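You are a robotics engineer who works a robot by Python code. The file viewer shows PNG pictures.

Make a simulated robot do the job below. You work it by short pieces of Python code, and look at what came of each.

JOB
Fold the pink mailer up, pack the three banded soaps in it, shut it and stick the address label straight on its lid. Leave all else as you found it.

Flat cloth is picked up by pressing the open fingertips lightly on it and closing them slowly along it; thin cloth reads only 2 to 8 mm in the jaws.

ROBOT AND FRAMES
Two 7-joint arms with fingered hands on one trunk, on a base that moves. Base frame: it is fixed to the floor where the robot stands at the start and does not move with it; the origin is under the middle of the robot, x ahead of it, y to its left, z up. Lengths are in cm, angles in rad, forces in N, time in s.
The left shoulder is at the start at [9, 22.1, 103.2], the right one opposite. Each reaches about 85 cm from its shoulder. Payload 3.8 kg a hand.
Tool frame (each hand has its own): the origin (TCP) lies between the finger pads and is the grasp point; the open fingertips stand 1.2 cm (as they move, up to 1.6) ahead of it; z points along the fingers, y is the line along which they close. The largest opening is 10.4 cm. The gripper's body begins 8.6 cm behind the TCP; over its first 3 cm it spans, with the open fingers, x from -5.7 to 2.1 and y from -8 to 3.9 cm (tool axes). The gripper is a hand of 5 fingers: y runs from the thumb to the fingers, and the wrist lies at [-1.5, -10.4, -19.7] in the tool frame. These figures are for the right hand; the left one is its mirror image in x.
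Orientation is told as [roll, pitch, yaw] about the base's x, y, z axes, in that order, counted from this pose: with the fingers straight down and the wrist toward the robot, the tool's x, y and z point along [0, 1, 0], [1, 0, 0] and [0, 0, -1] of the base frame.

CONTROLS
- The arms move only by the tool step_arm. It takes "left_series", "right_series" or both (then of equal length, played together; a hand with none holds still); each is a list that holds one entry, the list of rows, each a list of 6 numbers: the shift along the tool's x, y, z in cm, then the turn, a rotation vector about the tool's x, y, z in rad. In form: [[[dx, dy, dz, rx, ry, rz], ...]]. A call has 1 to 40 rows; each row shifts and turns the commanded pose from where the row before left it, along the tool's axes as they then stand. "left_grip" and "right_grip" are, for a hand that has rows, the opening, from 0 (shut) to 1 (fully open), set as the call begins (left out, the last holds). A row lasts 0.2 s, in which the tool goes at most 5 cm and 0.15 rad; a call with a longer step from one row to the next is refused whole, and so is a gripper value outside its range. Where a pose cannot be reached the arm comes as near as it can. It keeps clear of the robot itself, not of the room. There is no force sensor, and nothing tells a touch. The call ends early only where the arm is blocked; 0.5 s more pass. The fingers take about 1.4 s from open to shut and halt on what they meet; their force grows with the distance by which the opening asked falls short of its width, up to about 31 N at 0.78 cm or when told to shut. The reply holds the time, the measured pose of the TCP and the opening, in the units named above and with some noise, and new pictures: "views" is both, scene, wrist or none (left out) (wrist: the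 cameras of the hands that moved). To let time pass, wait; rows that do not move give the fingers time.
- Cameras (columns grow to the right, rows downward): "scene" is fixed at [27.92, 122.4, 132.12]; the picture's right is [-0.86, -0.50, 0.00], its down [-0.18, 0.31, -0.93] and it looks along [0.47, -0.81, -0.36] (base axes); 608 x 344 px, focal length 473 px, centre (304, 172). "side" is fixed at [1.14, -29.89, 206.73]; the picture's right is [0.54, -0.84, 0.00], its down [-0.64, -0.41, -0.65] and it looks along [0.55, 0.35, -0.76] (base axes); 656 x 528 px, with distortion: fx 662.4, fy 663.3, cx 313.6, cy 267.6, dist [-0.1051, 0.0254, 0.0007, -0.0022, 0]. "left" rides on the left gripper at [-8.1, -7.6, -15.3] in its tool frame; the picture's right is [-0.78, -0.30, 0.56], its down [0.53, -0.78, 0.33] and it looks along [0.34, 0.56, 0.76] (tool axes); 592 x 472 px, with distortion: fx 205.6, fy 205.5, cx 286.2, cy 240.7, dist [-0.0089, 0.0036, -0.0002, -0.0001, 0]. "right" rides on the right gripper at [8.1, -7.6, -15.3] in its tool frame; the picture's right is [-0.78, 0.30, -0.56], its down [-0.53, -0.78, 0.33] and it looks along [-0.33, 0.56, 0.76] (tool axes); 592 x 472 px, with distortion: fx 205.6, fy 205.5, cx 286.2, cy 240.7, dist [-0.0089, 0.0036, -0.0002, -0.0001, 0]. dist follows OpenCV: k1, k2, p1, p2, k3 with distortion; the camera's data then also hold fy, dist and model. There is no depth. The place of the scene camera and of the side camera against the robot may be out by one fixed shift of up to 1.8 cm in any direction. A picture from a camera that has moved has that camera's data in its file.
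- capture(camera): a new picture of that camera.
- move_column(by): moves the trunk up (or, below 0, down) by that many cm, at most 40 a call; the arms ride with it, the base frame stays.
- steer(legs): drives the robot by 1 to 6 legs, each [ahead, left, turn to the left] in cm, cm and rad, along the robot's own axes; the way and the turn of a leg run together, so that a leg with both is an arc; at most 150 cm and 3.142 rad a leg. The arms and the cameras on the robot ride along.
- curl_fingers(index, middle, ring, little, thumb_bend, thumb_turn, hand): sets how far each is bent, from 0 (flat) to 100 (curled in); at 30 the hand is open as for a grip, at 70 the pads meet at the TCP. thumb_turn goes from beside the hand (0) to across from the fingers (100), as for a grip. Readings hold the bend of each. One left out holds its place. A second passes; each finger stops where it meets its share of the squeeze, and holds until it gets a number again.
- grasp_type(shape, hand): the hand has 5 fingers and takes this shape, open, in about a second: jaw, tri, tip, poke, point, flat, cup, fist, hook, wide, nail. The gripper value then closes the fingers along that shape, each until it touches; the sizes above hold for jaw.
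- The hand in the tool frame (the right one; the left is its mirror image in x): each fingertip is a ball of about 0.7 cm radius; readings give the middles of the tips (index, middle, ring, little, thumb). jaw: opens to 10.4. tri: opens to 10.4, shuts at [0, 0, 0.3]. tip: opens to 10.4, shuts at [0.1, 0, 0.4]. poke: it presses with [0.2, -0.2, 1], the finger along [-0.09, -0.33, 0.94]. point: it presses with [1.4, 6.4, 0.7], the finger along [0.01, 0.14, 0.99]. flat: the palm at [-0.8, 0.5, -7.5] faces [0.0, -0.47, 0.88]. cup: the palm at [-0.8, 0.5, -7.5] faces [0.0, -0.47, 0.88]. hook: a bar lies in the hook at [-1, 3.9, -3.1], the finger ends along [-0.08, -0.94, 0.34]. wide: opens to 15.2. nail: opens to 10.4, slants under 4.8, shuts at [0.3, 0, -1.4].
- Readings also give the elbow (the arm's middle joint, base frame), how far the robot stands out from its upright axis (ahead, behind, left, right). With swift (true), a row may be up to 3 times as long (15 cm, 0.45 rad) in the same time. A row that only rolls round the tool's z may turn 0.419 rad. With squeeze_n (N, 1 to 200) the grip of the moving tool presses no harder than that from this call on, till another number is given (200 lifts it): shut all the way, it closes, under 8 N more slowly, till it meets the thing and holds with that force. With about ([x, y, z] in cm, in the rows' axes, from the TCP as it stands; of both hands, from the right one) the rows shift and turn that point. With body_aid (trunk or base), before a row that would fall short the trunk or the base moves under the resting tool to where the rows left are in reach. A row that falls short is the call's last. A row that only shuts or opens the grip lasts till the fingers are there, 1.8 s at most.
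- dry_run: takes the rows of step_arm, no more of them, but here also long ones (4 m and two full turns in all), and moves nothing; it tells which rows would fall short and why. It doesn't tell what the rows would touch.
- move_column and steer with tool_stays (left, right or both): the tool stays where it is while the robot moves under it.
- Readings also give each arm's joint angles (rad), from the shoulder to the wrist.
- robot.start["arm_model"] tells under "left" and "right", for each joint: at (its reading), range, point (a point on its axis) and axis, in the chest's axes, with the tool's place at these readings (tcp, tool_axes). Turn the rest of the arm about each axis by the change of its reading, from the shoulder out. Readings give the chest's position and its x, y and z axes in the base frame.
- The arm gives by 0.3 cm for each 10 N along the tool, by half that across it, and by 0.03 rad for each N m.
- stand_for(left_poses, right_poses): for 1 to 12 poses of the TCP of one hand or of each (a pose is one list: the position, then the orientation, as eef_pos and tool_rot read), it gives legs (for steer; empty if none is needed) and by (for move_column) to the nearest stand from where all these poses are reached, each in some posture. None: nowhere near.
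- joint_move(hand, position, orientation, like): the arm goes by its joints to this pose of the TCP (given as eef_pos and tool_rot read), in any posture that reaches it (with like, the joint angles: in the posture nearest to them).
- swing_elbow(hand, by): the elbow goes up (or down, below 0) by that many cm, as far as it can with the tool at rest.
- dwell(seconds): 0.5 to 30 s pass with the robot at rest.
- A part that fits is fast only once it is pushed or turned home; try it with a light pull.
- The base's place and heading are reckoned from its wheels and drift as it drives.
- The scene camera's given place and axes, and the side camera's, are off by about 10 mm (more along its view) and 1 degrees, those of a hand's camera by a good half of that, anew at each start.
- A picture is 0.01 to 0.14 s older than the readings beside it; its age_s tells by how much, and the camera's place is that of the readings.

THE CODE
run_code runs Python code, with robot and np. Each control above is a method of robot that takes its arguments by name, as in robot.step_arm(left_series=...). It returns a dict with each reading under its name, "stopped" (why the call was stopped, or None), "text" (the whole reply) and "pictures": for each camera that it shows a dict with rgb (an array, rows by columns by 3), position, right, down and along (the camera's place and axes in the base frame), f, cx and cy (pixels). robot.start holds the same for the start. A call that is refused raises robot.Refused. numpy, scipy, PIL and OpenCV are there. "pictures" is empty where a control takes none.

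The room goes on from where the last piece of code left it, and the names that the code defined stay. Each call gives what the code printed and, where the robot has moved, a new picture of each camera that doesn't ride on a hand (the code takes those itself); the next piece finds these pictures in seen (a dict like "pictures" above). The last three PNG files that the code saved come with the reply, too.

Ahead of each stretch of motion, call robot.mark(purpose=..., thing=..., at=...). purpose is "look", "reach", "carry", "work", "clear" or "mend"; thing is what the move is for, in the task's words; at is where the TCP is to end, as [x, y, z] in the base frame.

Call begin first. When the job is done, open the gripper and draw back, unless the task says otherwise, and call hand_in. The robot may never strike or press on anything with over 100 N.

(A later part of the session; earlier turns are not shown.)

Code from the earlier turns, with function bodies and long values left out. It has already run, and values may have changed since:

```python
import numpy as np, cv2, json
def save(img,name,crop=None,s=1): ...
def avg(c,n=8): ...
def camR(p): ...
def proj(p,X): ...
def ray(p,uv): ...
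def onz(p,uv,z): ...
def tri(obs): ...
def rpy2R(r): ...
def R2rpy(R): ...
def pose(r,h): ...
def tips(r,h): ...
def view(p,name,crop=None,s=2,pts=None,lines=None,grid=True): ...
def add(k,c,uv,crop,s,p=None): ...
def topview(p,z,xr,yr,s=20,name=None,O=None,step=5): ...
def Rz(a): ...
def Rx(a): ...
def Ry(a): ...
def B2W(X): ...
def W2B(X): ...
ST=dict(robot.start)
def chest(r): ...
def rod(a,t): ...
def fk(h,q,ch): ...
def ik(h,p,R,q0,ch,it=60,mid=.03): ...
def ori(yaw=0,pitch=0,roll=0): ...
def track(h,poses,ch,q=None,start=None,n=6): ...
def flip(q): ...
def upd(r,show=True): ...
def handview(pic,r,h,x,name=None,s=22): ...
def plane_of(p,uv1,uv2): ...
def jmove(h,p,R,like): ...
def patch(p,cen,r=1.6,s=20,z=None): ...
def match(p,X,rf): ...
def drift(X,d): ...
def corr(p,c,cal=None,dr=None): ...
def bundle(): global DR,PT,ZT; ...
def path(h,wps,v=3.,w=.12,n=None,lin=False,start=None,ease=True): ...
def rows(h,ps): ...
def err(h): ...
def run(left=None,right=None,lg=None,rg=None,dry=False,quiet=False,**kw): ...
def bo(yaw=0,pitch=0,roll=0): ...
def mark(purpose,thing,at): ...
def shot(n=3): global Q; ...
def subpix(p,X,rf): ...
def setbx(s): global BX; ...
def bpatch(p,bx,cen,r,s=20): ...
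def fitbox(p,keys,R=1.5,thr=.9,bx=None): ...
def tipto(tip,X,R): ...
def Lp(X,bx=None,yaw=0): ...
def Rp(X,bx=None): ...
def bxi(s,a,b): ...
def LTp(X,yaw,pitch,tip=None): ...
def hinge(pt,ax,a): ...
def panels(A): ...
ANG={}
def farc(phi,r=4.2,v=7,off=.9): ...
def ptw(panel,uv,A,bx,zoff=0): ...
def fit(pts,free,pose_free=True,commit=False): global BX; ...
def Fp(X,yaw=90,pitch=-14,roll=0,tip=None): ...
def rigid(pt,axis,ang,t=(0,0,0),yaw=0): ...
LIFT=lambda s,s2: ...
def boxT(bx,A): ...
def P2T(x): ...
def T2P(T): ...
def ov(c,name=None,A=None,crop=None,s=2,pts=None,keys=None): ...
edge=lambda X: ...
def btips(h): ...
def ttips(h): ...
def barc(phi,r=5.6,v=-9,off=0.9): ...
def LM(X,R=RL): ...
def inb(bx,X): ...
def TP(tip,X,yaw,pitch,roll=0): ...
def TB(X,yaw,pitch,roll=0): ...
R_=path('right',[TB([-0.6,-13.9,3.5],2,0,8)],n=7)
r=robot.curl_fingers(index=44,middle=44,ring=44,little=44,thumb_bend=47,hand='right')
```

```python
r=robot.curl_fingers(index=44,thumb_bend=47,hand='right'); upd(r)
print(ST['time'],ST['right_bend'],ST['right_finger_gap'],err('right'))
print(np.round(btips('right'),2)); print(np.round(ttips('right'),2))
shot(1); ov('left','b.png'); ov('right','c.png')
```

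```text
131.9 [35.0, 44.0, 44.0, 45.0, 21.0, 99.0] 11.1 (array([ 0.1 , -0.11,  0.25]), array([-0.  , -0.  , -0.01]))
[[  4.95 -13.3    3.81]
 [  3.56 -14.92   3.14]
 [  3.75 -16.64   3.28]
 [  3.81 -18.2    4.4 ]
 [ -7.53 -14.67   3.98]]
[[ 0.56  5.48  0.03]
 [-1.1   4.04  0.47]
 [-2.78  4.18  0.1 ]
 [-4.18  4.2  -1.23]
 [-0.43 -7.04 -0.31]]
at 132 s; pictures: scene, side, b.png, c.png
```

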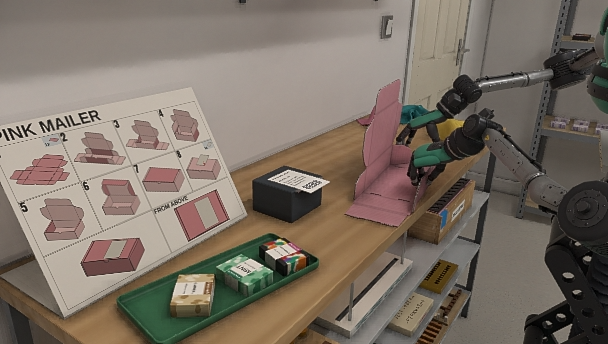

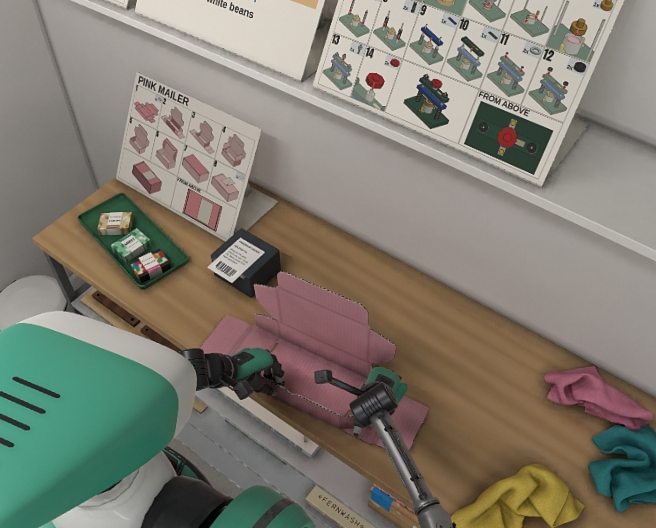

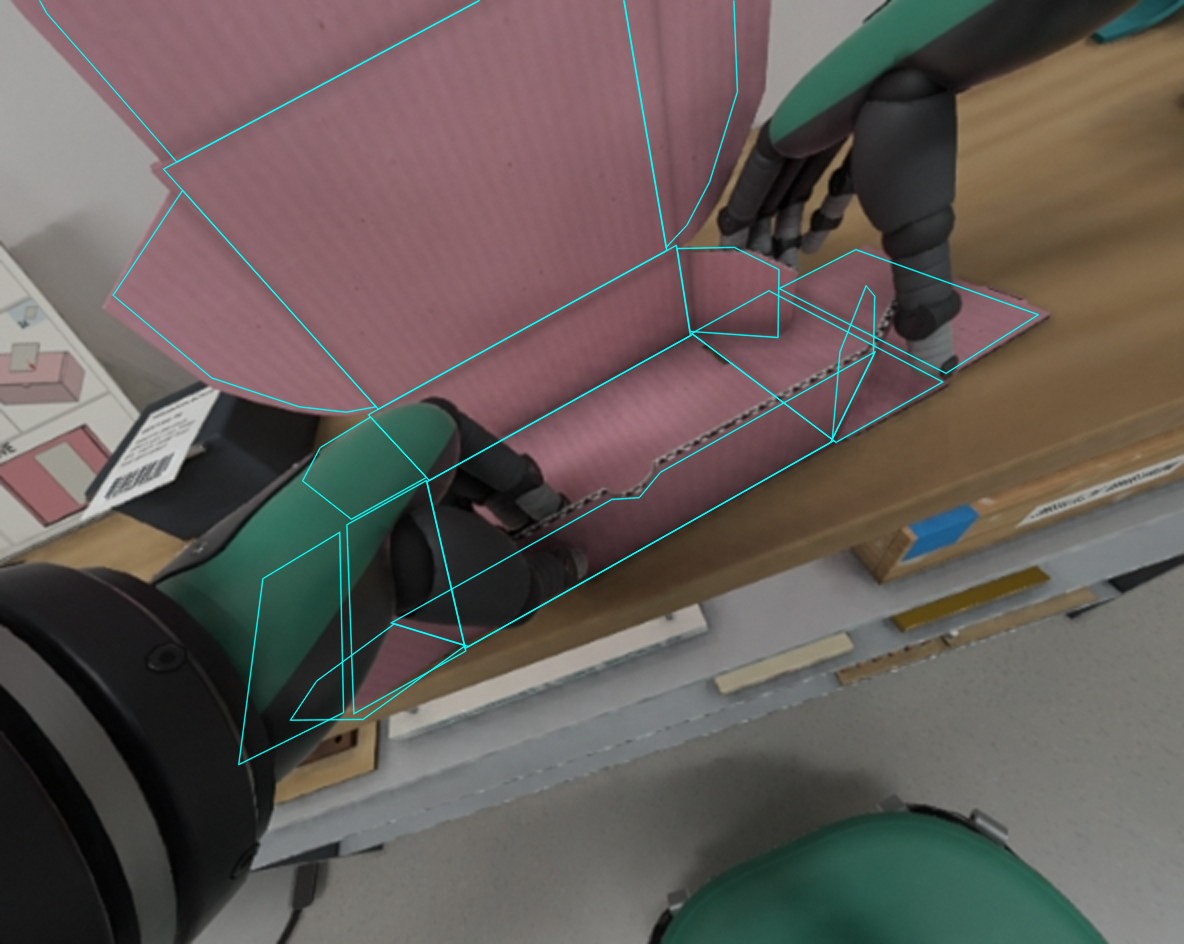

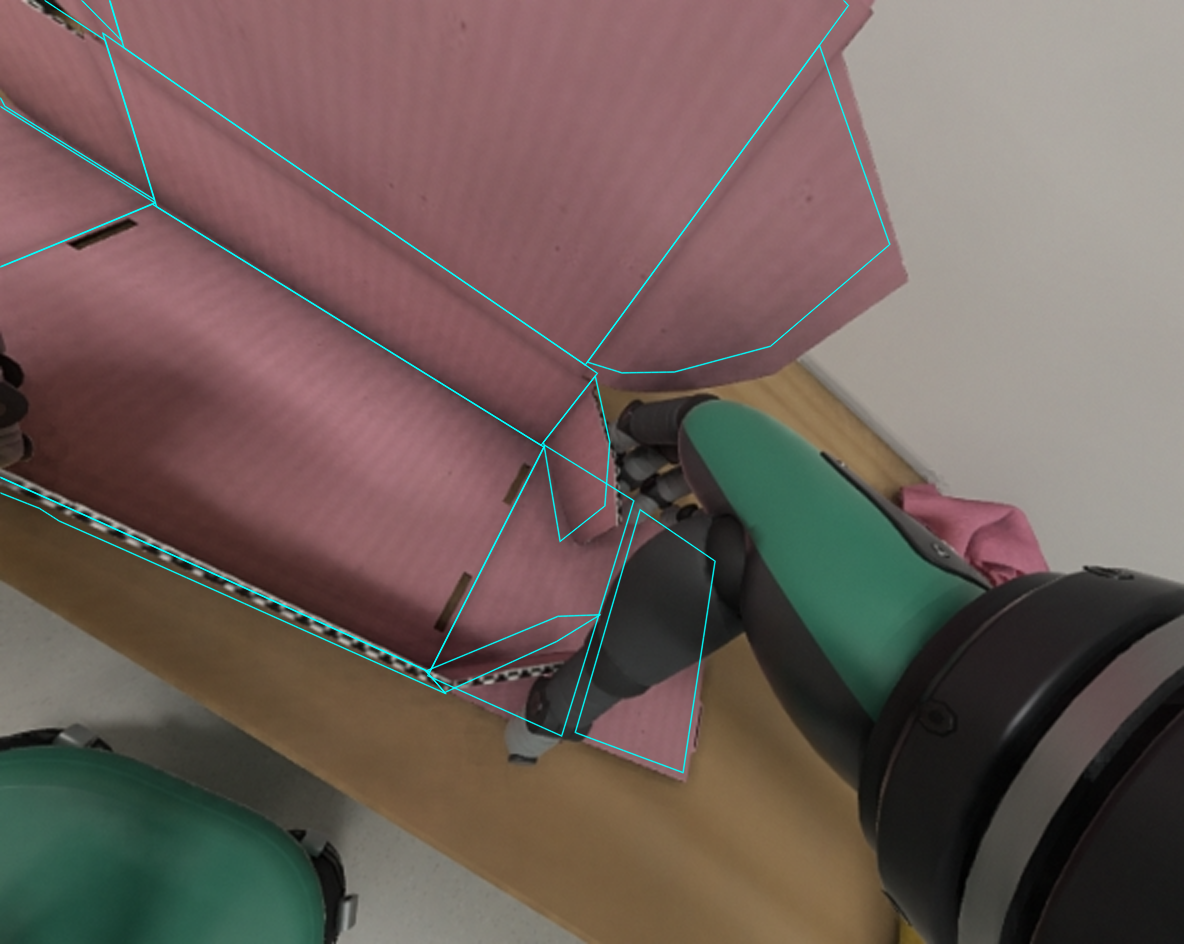

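```python
r=robot.dwell(seconds=3); upd(r)
print(ST['time'],ST['right_bend'],ST['right_finger_gap'],err('right'))
print(np.round(btips('right'),2)); print(np.round(ttips('right'),2))
shot(1); ov('right','c.png')
```

```text
135.1 [35.0, 44.0, 44.0, 45.0, 2.0, 99.0] 11.23 (array([ 0.11, -0.11,  0.22]), array([-0.  , -0.  , -0.01]))
[[  4.96 -13.3    3.78]
 [  3.57 -14.93   3.11]
 [  3.76 -16.64   3.25]
 [  3.82 -18.21   4.37]
 [ -7.79 -14.82   4.03]]
[[ 0.56  5.48  0.03]
 [-1.1   4.04  0.47]
 [-2.78  4.18  0.1 ]
 [-4.18  4.2  -1.23]
 [-0.55 -7.31 -0.41]]
at 135 s; pictures: scene, side, c.png
```

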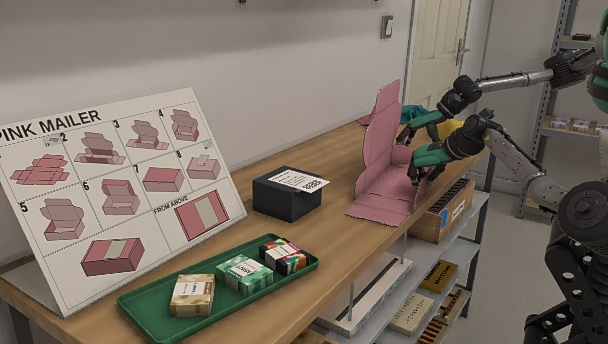

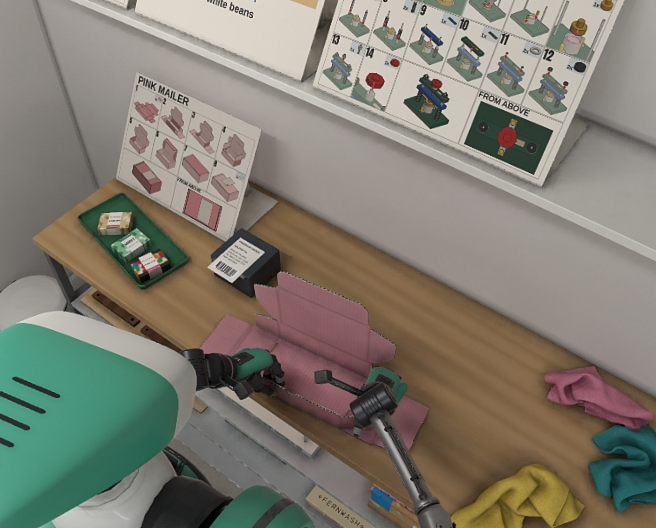

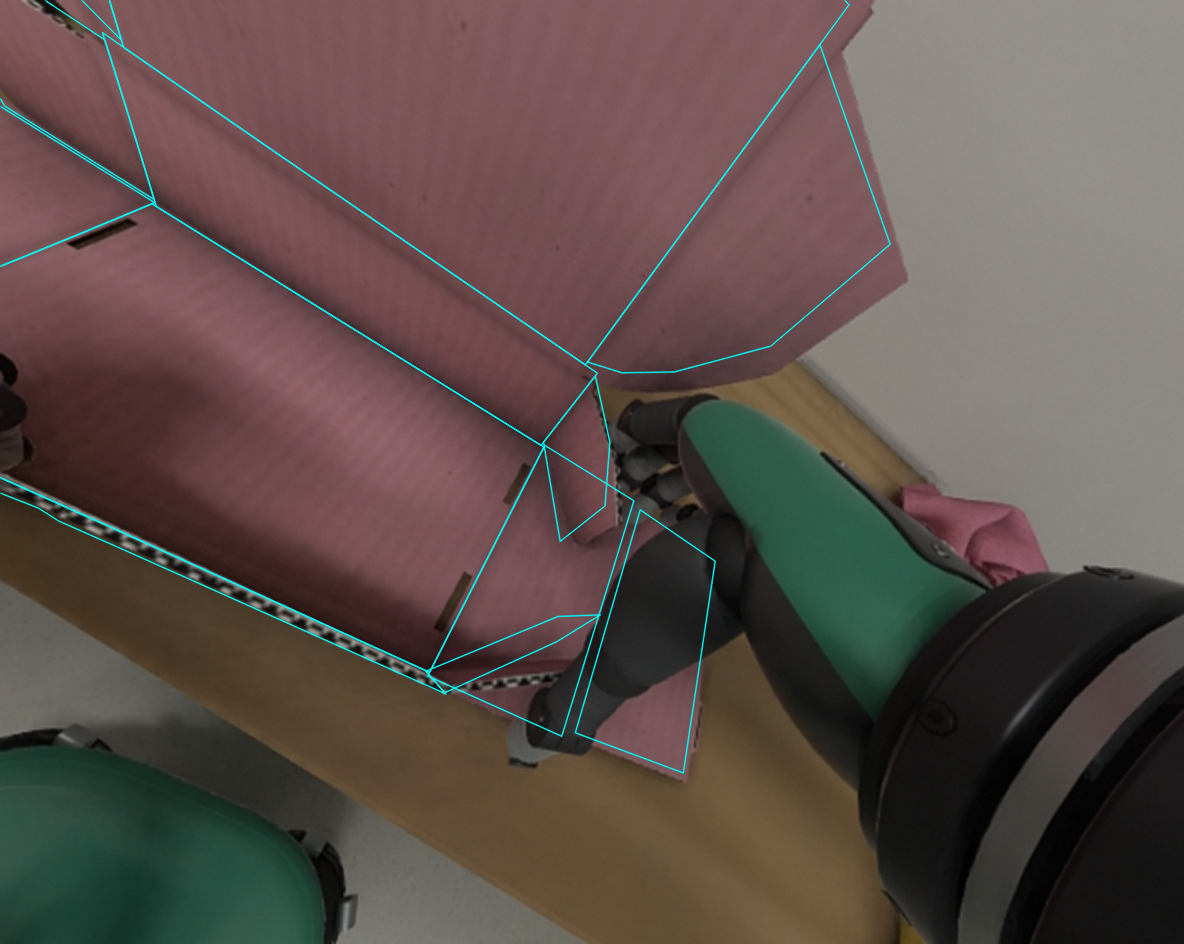

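```python
R_=path('right',[TB([-2.5,-14.0,3.7],18,0,8)],n=5)
r=run(right=R_)
print(np.round(btips('right'),2)); print(np.round(ttips('right'),2))
r=robot.curl_fingers(thumb_bend=47,hand='right'); upd(r)
print(ST['time'],ST['right_bend'],ST['right_finger_gap'],err('right'))
print(np.round(btips('right'),2)); print(np.round(ttips('right'),2))
ANG.update(ebR=85,efR=20,b=85)
shot(1); ov('left','b.png'); ov('right','c.png')
```

```text
right t 136.4 box [ -1.82 -14.79   4.08] err [ 0.74 -0.74  0.38] [-0.03 -0.5  -2.04] gap 11.58 bend [32.0, 44.0, 44.0, 45.0, 7.0, 99.0]
["right joints allow a turn about the tool's z of: [2.618, -3.142]"]
[[  3.91 -13.17   4.27]
 [  2.35 -14.66   3.5 ]
 [  2.96 -16.27   3.64]
 [  3.4  -17.78   4.77]
 [ -8.46 -16.77   4.3 ]]
[[ 0.    5.95 -0.14]
 [-1.1   4.04  0.47]
 [-2.78  4.18  0.1 ]
 [-4.18  4.2  -1.23]
 [-0.04 -6.93 -0.28]]
137.7 [32.0, 44.0, 44.0, 45.0, 50.0, 99.0] 7.43 (array([ 0.47, -0.6 ,  0.12]), array([-0.  , -0.  , -0.02]))
[[  3.7  -12.82   4.01]
 [  2.09 -14.46   3.21]
 [  2.71 -16.06   3.36]
 [  3.18 -17.56   4.48]
 [ -4.88 -15.22   3.88]]
[[ 0.11  6.06 -0.16]
 [-1.1   4.04  0.47]
 [-2.78  4.18  0.1 ]
 [-4.18  4.2  -1.23]
 [ 0.24 -2.85 -0.03]]
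at 138 s; pictures: scene, side, b.png, c.png
```

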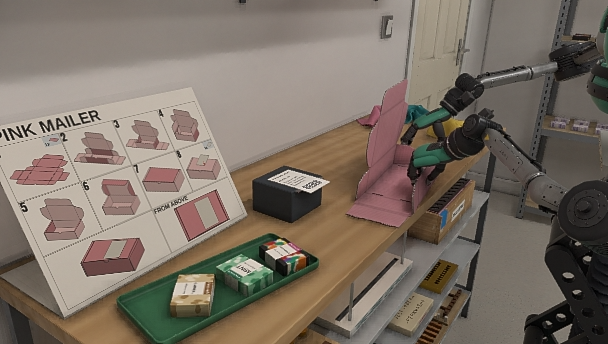

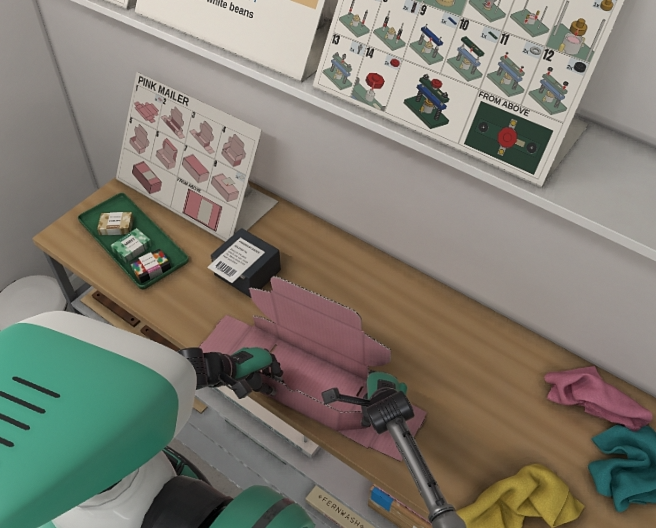

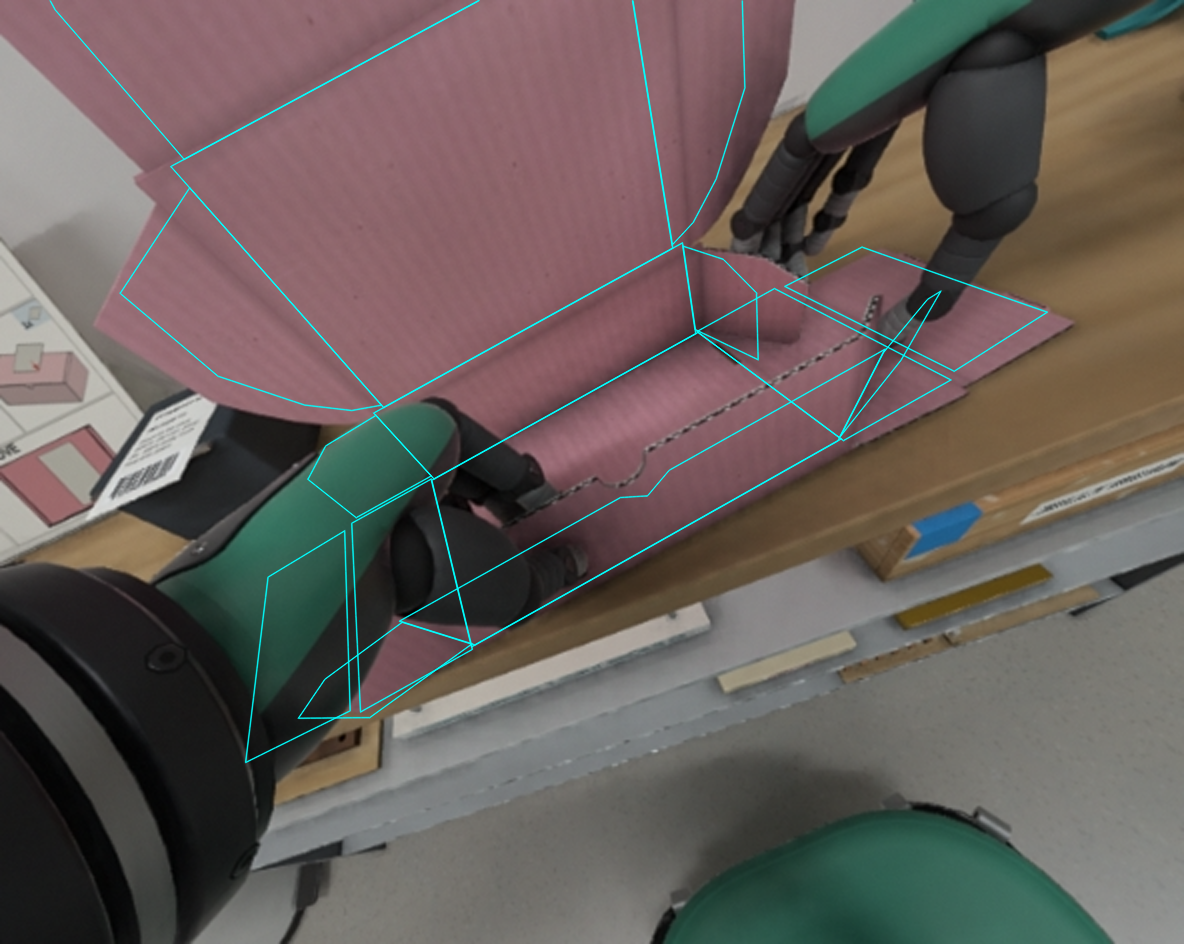

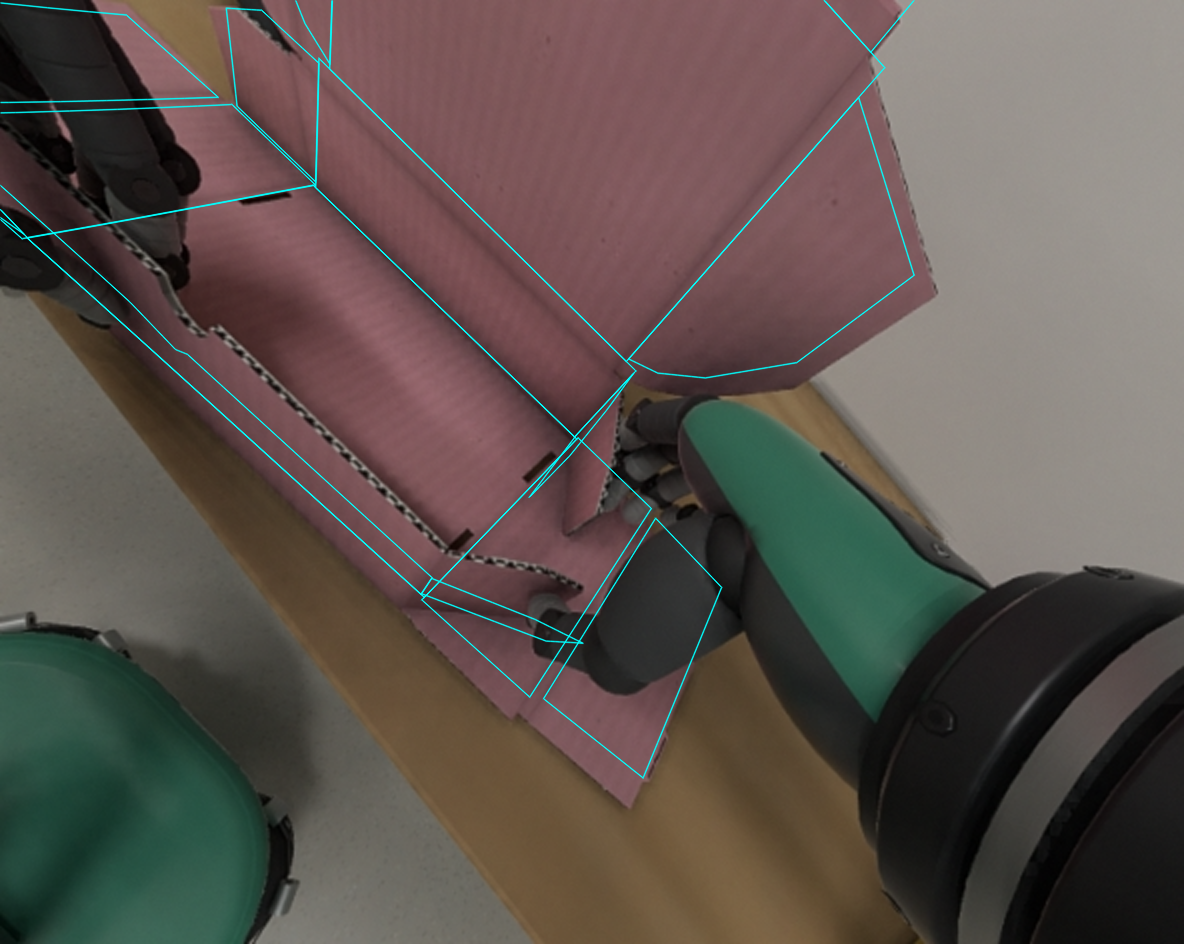

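```python
R_=path('right',[TB([-1.0,-13.2,3.9],10,0,8)],n=5)
r=run(right=R_)
print(np.round(btips('right'),2)); print(np.round(ttips('right'),2)); print(err('left'))
ANG.update(ebR=70,efR=60,b=85)
shot(1); ov('side','a.png'); ov('left','b.png'); ov('right','c.png')
```

```text
right t 139.2 box [ -1.01 -13.1    4.03] err [-0.01  0.1   0.13] [-0.1   0.03  0.12] gap 8.07 bend [37.0, 44.0, 44.0, 45.0, 44.0, 98.0]
["right joints allow a turn about the tool's z of: [2.443, -3.316]"]
[[  3.96 -11.5    3.99]
 [  3.15 -13.4    3.41]
 [  3.59 -15.07   3.54]
 [  3.89 -16.61   4.67]
 [ -5.3  -13.67   3.75]]
[[ 0.7   5.17  0.13]
 [-1.1   4.04  0.47]
 [-2.78  4.18  0.1 ]
 [-4.18  4.2  -1.23]
 [ 0.16 -4.33  0.31]]
(array([0.11, 0.34, 0.59]), array([ 0.  , -0.01,  0.  ]))
at 139 s; pictures: scene, side, a.png, b.png, c.png
```

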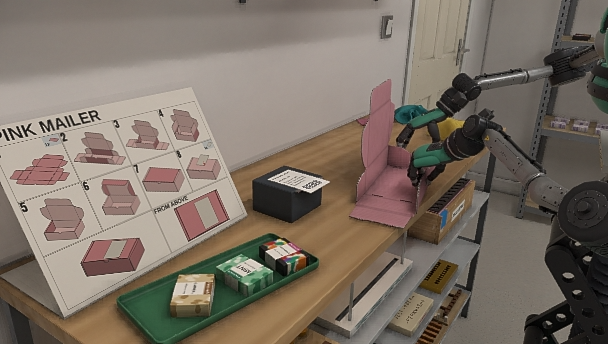

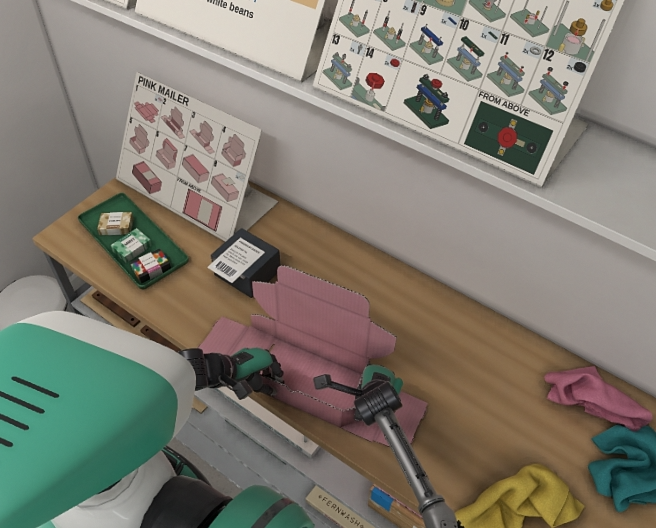

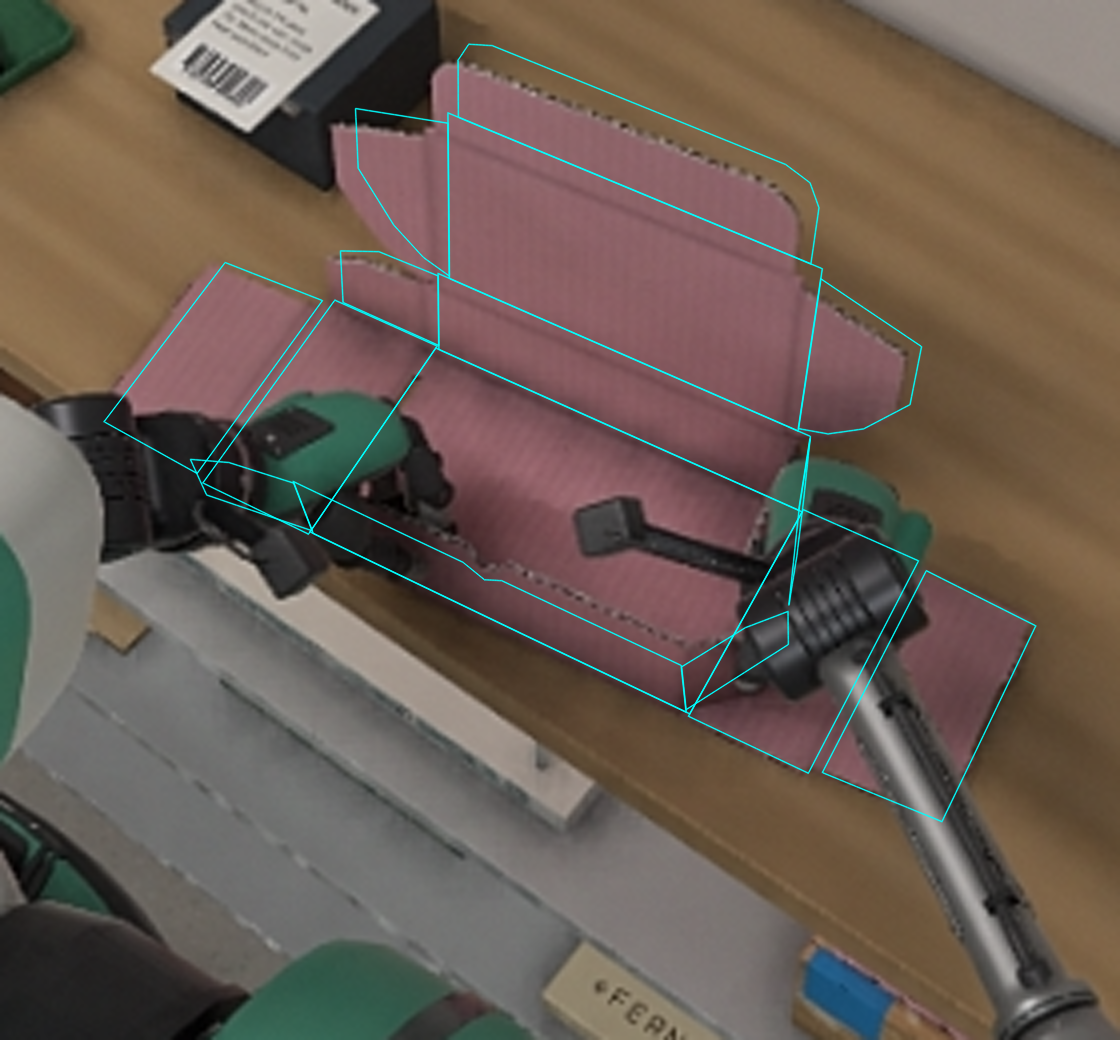

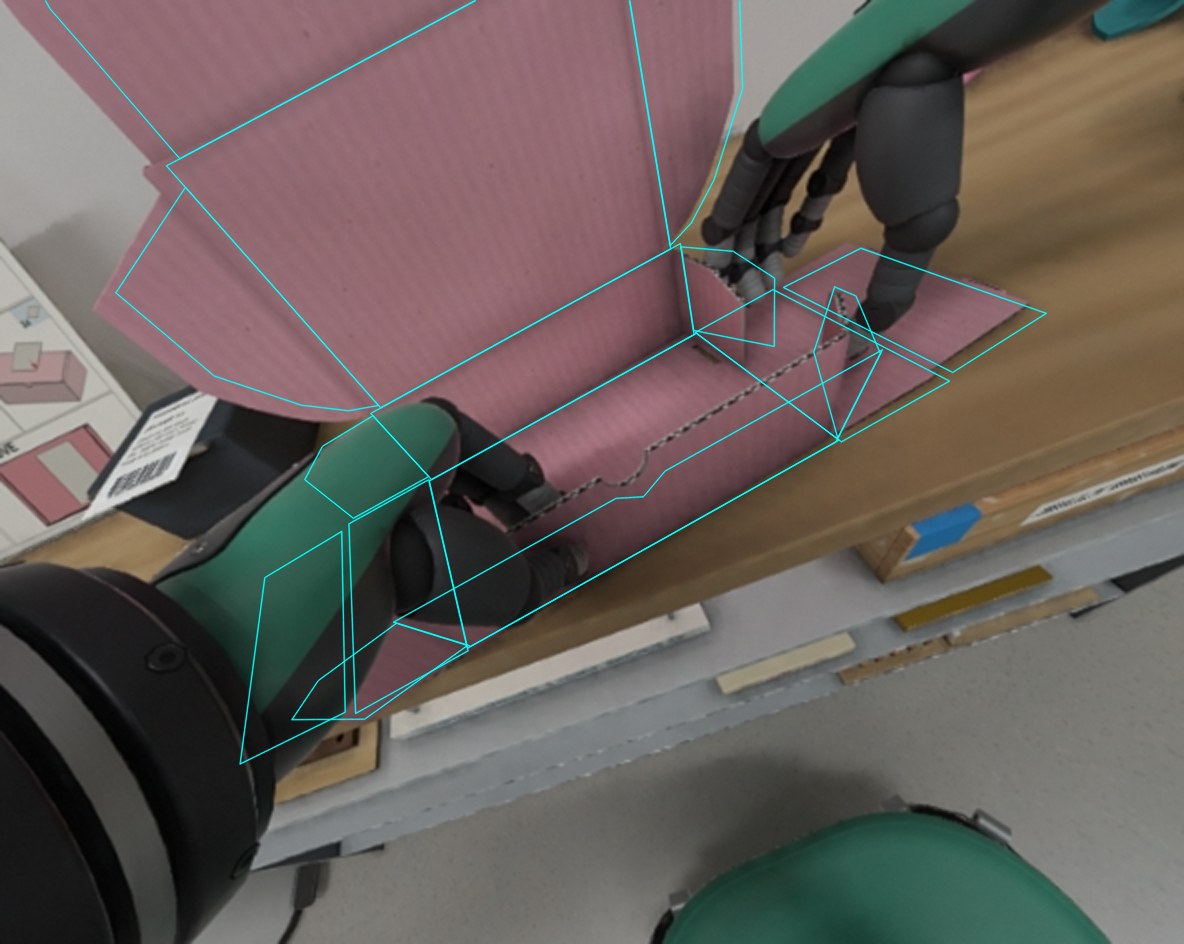

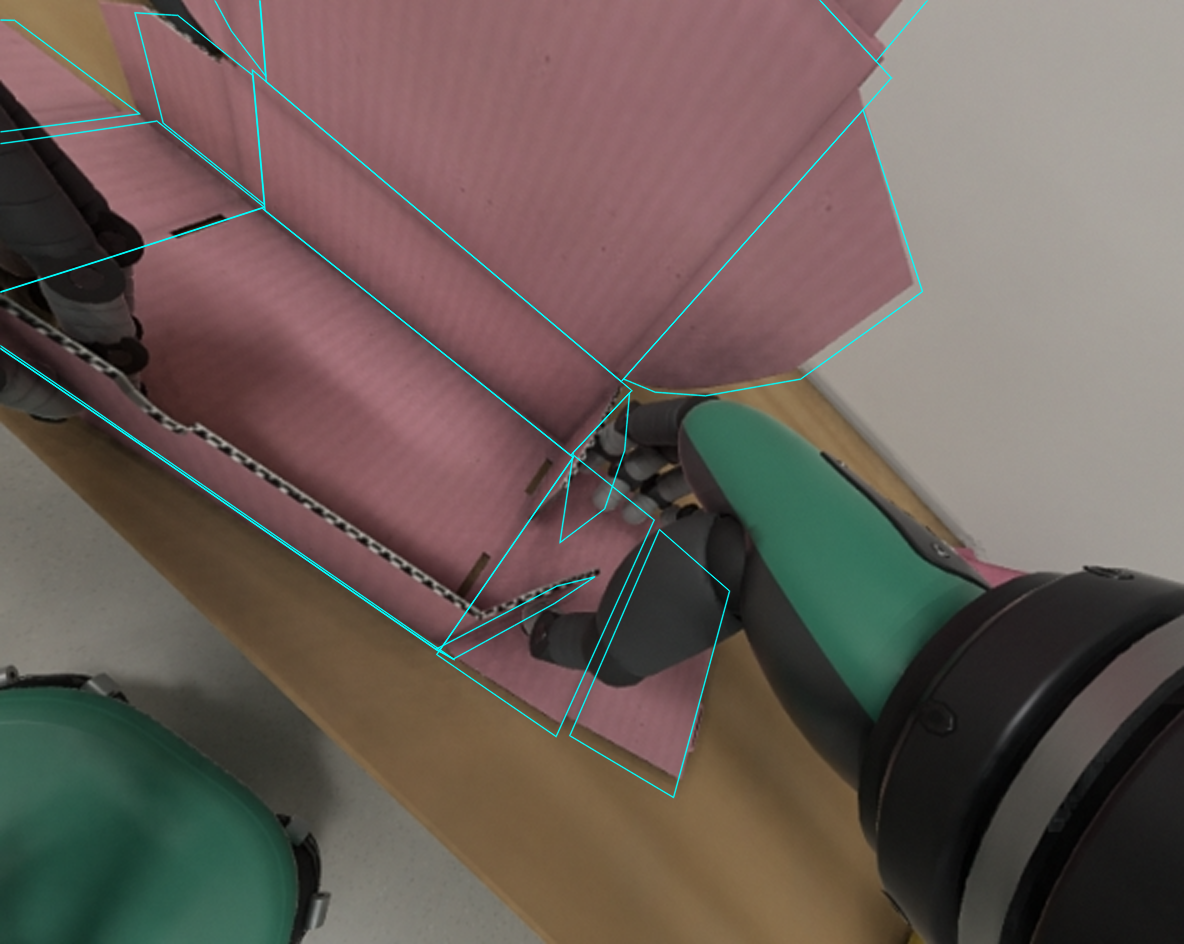

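```python
r=robot.curl_fingers(index=47,thumb_bend=50,hand='right'); upd(r)
print(ST['time'],ST['right_bend'],ST['right_finger_gap'],err('right'))
print(np.round(btips('right'),2)); print(np.round(ttips('right'),2))
shot(1); ov('right','c.png')
```

```text
142.4 [48.0, 44.0, 44.0, 45.0, 58.0, 100.0] 4.14 (array([-0.02,  0.07,  0.09]), array([0.  , 0.  , 0.01]))
[[  2.21 -11.92   3.49]
 [  3.14 -13.41   3.36]
 [  3.59 -15.08   3.49]
 [  3.89 -16.62   4.61]
 [ -3.23 -13.31   3.79]]
[[ 0.54  3.39  0.57]
 [-1.1   4.04  0.47]
 [-2.78  4.18  0.1 ]
 [-4.18  4.2  -1.23]
 [ 0.19 -2.21  0.24]]
at 142 s; pictures: scene, side, c.png
```

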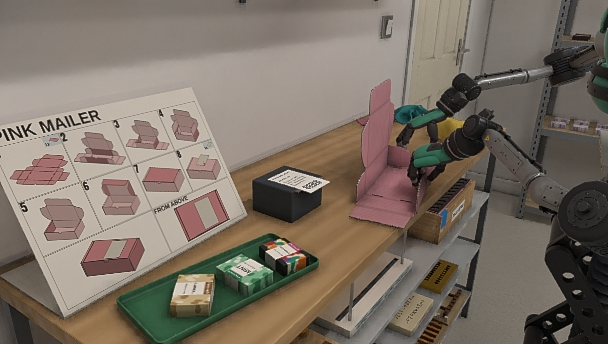

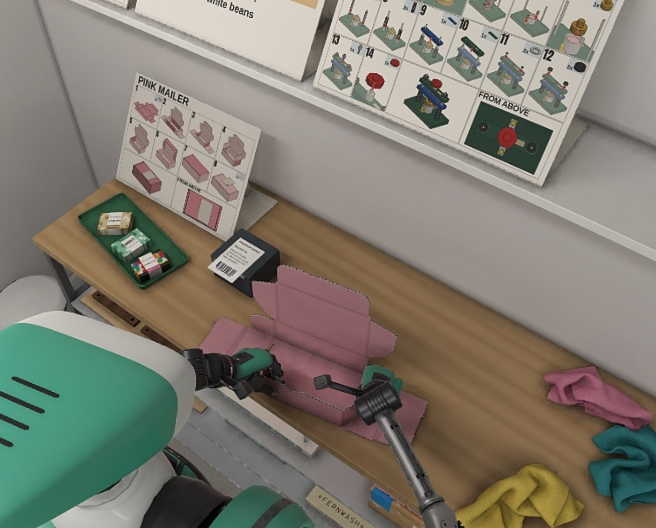

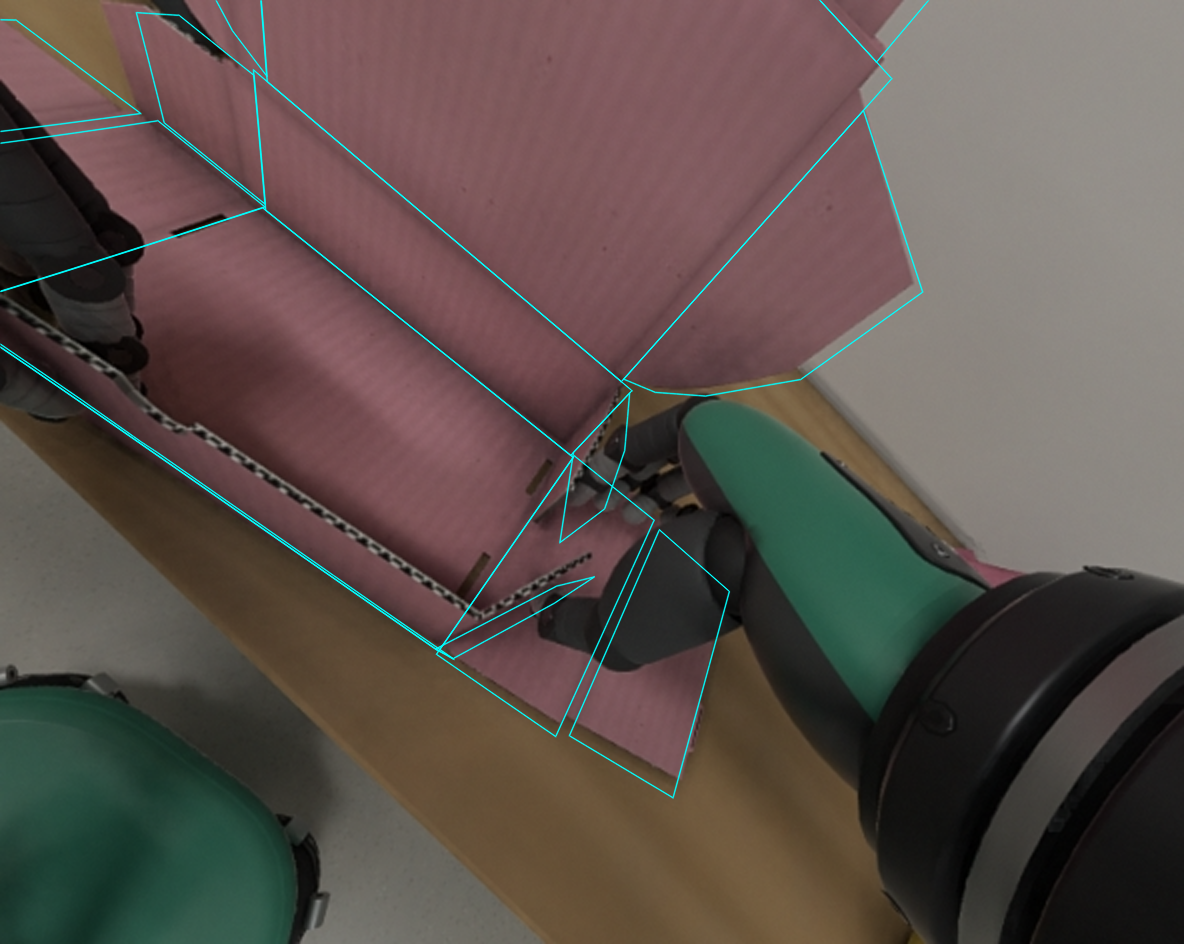

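```python
R_=path('right',[TB([-0.6,-11.0,3.9],3,0,8),TB([-0.3,-7.8,3.9],0,0,8)],n=8)
r=run(right=R_+[R_[-1]]*4)
print(np.round(btips('right'),2)); print(np.round(ttips('right'),2)); print(err('left'))
ANG.update(ebR=140,efR=140,b=80,f=88)
shot(1); ov('side','a.png'); ov('left','b.png'); ov('right','c.png')
```

```text
right t 145.5 box [-0.33 -7.86  4.  ] err [-0.03 -0.06  0.1 ] [-0.09 -0.06  0.03] gap 3.77 bend [48.0, 44.0, 44.0, 45.0, 59.0, 100.0]
["right joints allow a turn about the tool's z of: [2.269, -3.491]"]
[[  3.03  -7.29   3.54]
 [  3.71  -8.88   3.39]
 [  3.85 -10.6    3.52]
 [  3.87 -12.17   4.65]
 [ -2.25  -7.63   3.87]]
[[ 0.5   3.36  0.54]
 [-1.1   4.04  0.47]
 [-2.78  4.18  0.1 ]
 [-4.18  4.2  -1.23]
 [ 0.21 -1.92  0.16]]
(array([0.05, 0.25, 0.54]), array([-0.  , -0.01,  0.  ]))
at 146 s; pictures: scene, side, a.png, b.png, c.png
```

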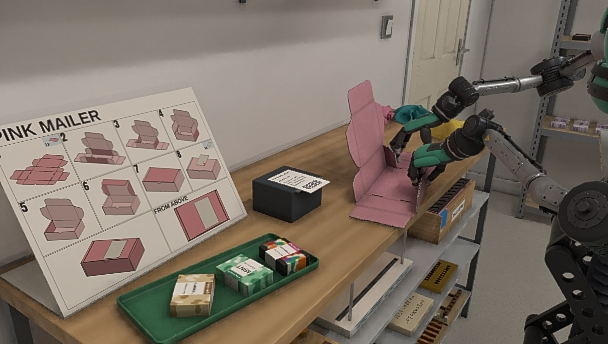

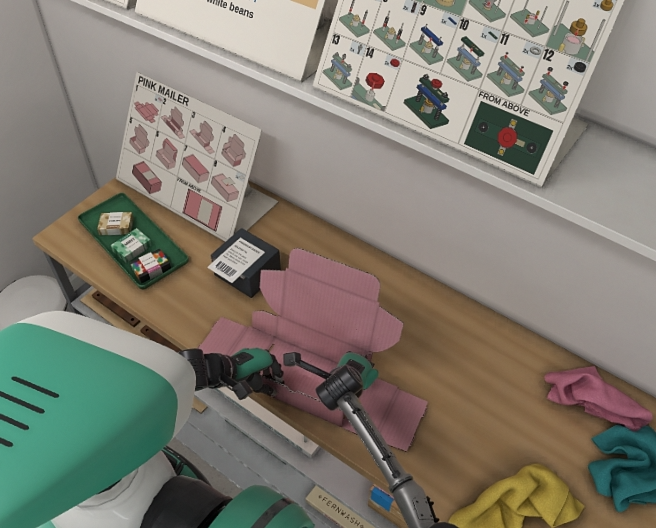

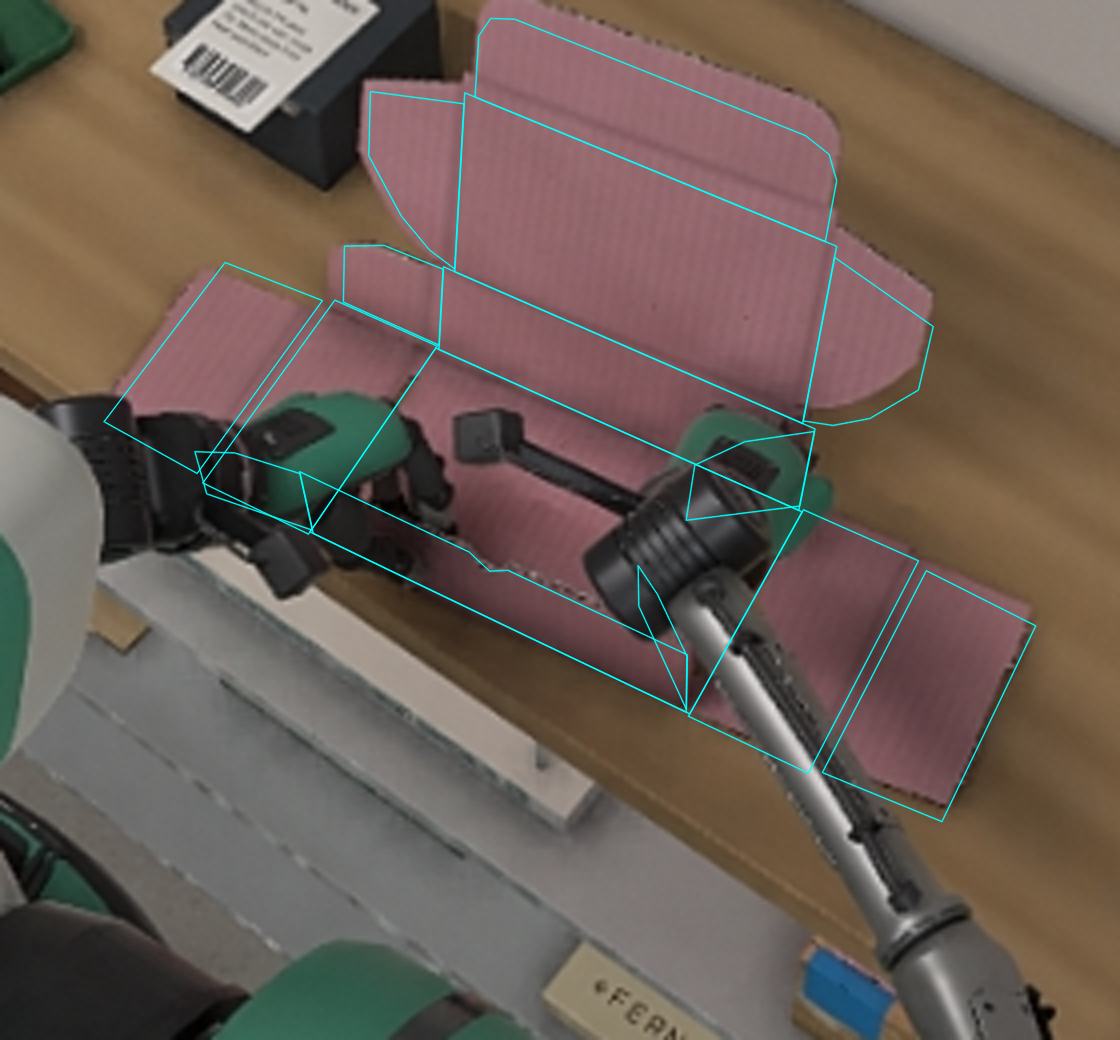

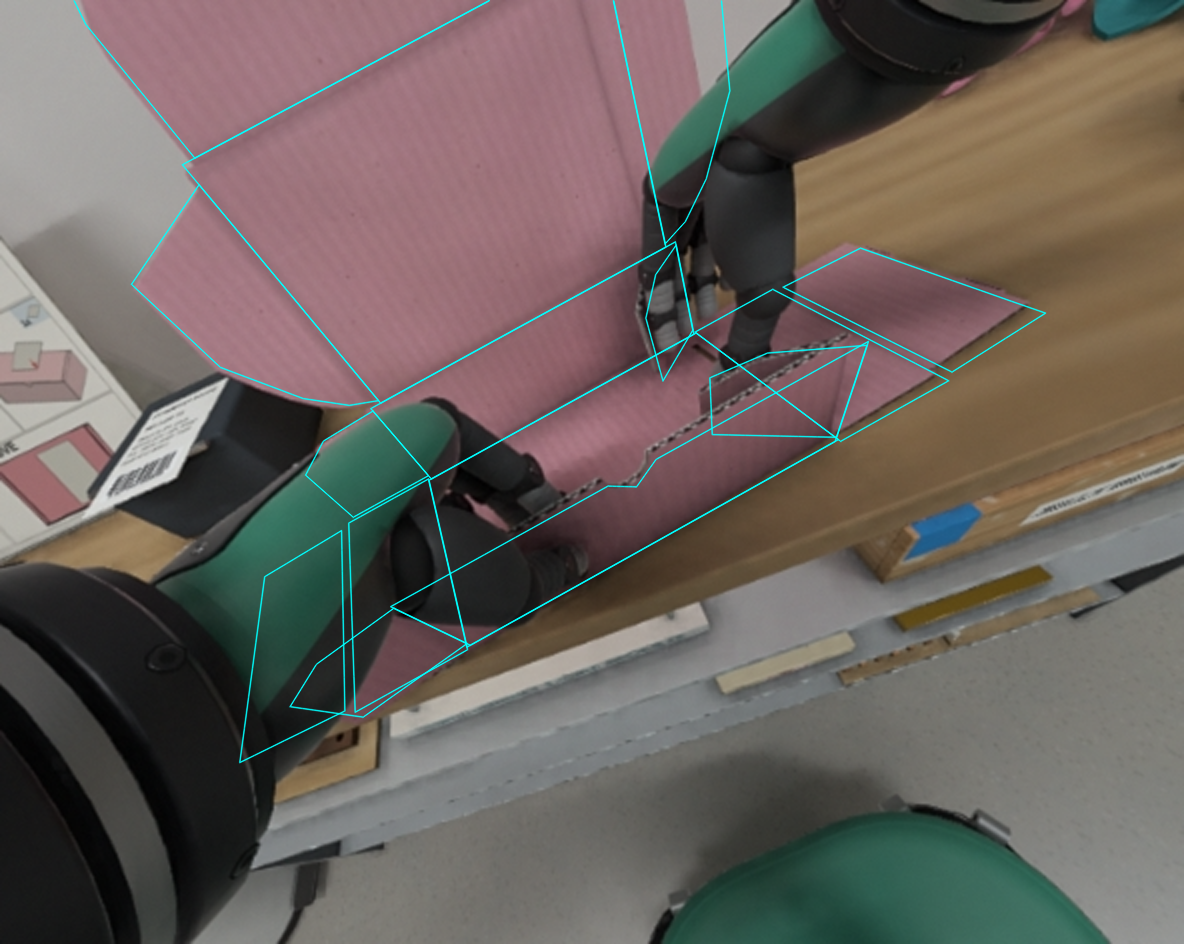

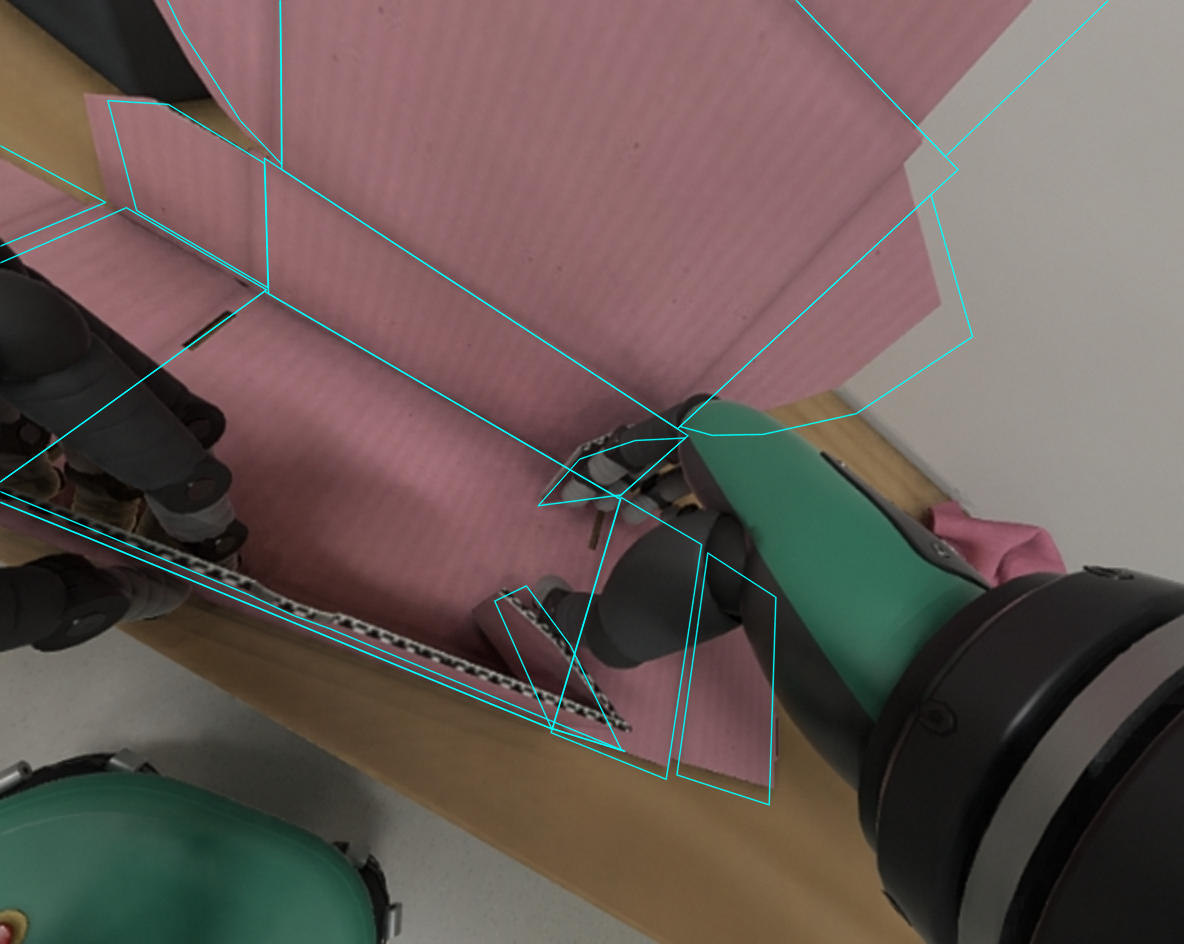

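```python
R_=path('right',[TB([0.1,-7.2,3.9],0,0,8)],n=4)
r=run(right=R_+[R_[-1]]*3,rg=0.5)
print(np.round(btips('right'),2)); print(np.round(ttips('right'),2)); print(err('left'))
ANG.update(ebR=160,efR=160,b=76,f=88)
shot(1); ov('left','b.png'); ov('right','c.png')
```

```text
right t 147.4 box [-0.   -7.31  3.98] err [-0.1  -0.12  0.08] [-0.09 -0.06  0.03] gap 7.4 bend [40.0, 42.0, 40.0, 41.0, 43.0, 99.0]
["right joints allow a turn about the tool's z of: [2.269, -3.491]"]
[[  4.49  -6.75   3.57]
 [  4.45  -8.31   3.49]
 [  4.57 -10.02   3.56]
 [  4.7  -11.8    4.77]
 [ -4.21  -7.29   3.67]]
[[ 0.5   4.49  0.49]
 [-1.06  4.45  0.35]
 [-2.74  4.57  0.05]
 [-4.34  4.7  -1.4 ]
 [-0.02 -4.21  0.31]]
(array([0.04, 0.12, 0.48]), array([-0.  , -0.01, -0.  ]))
at 148 s; pictures: scene, side, b.png, c.png
```

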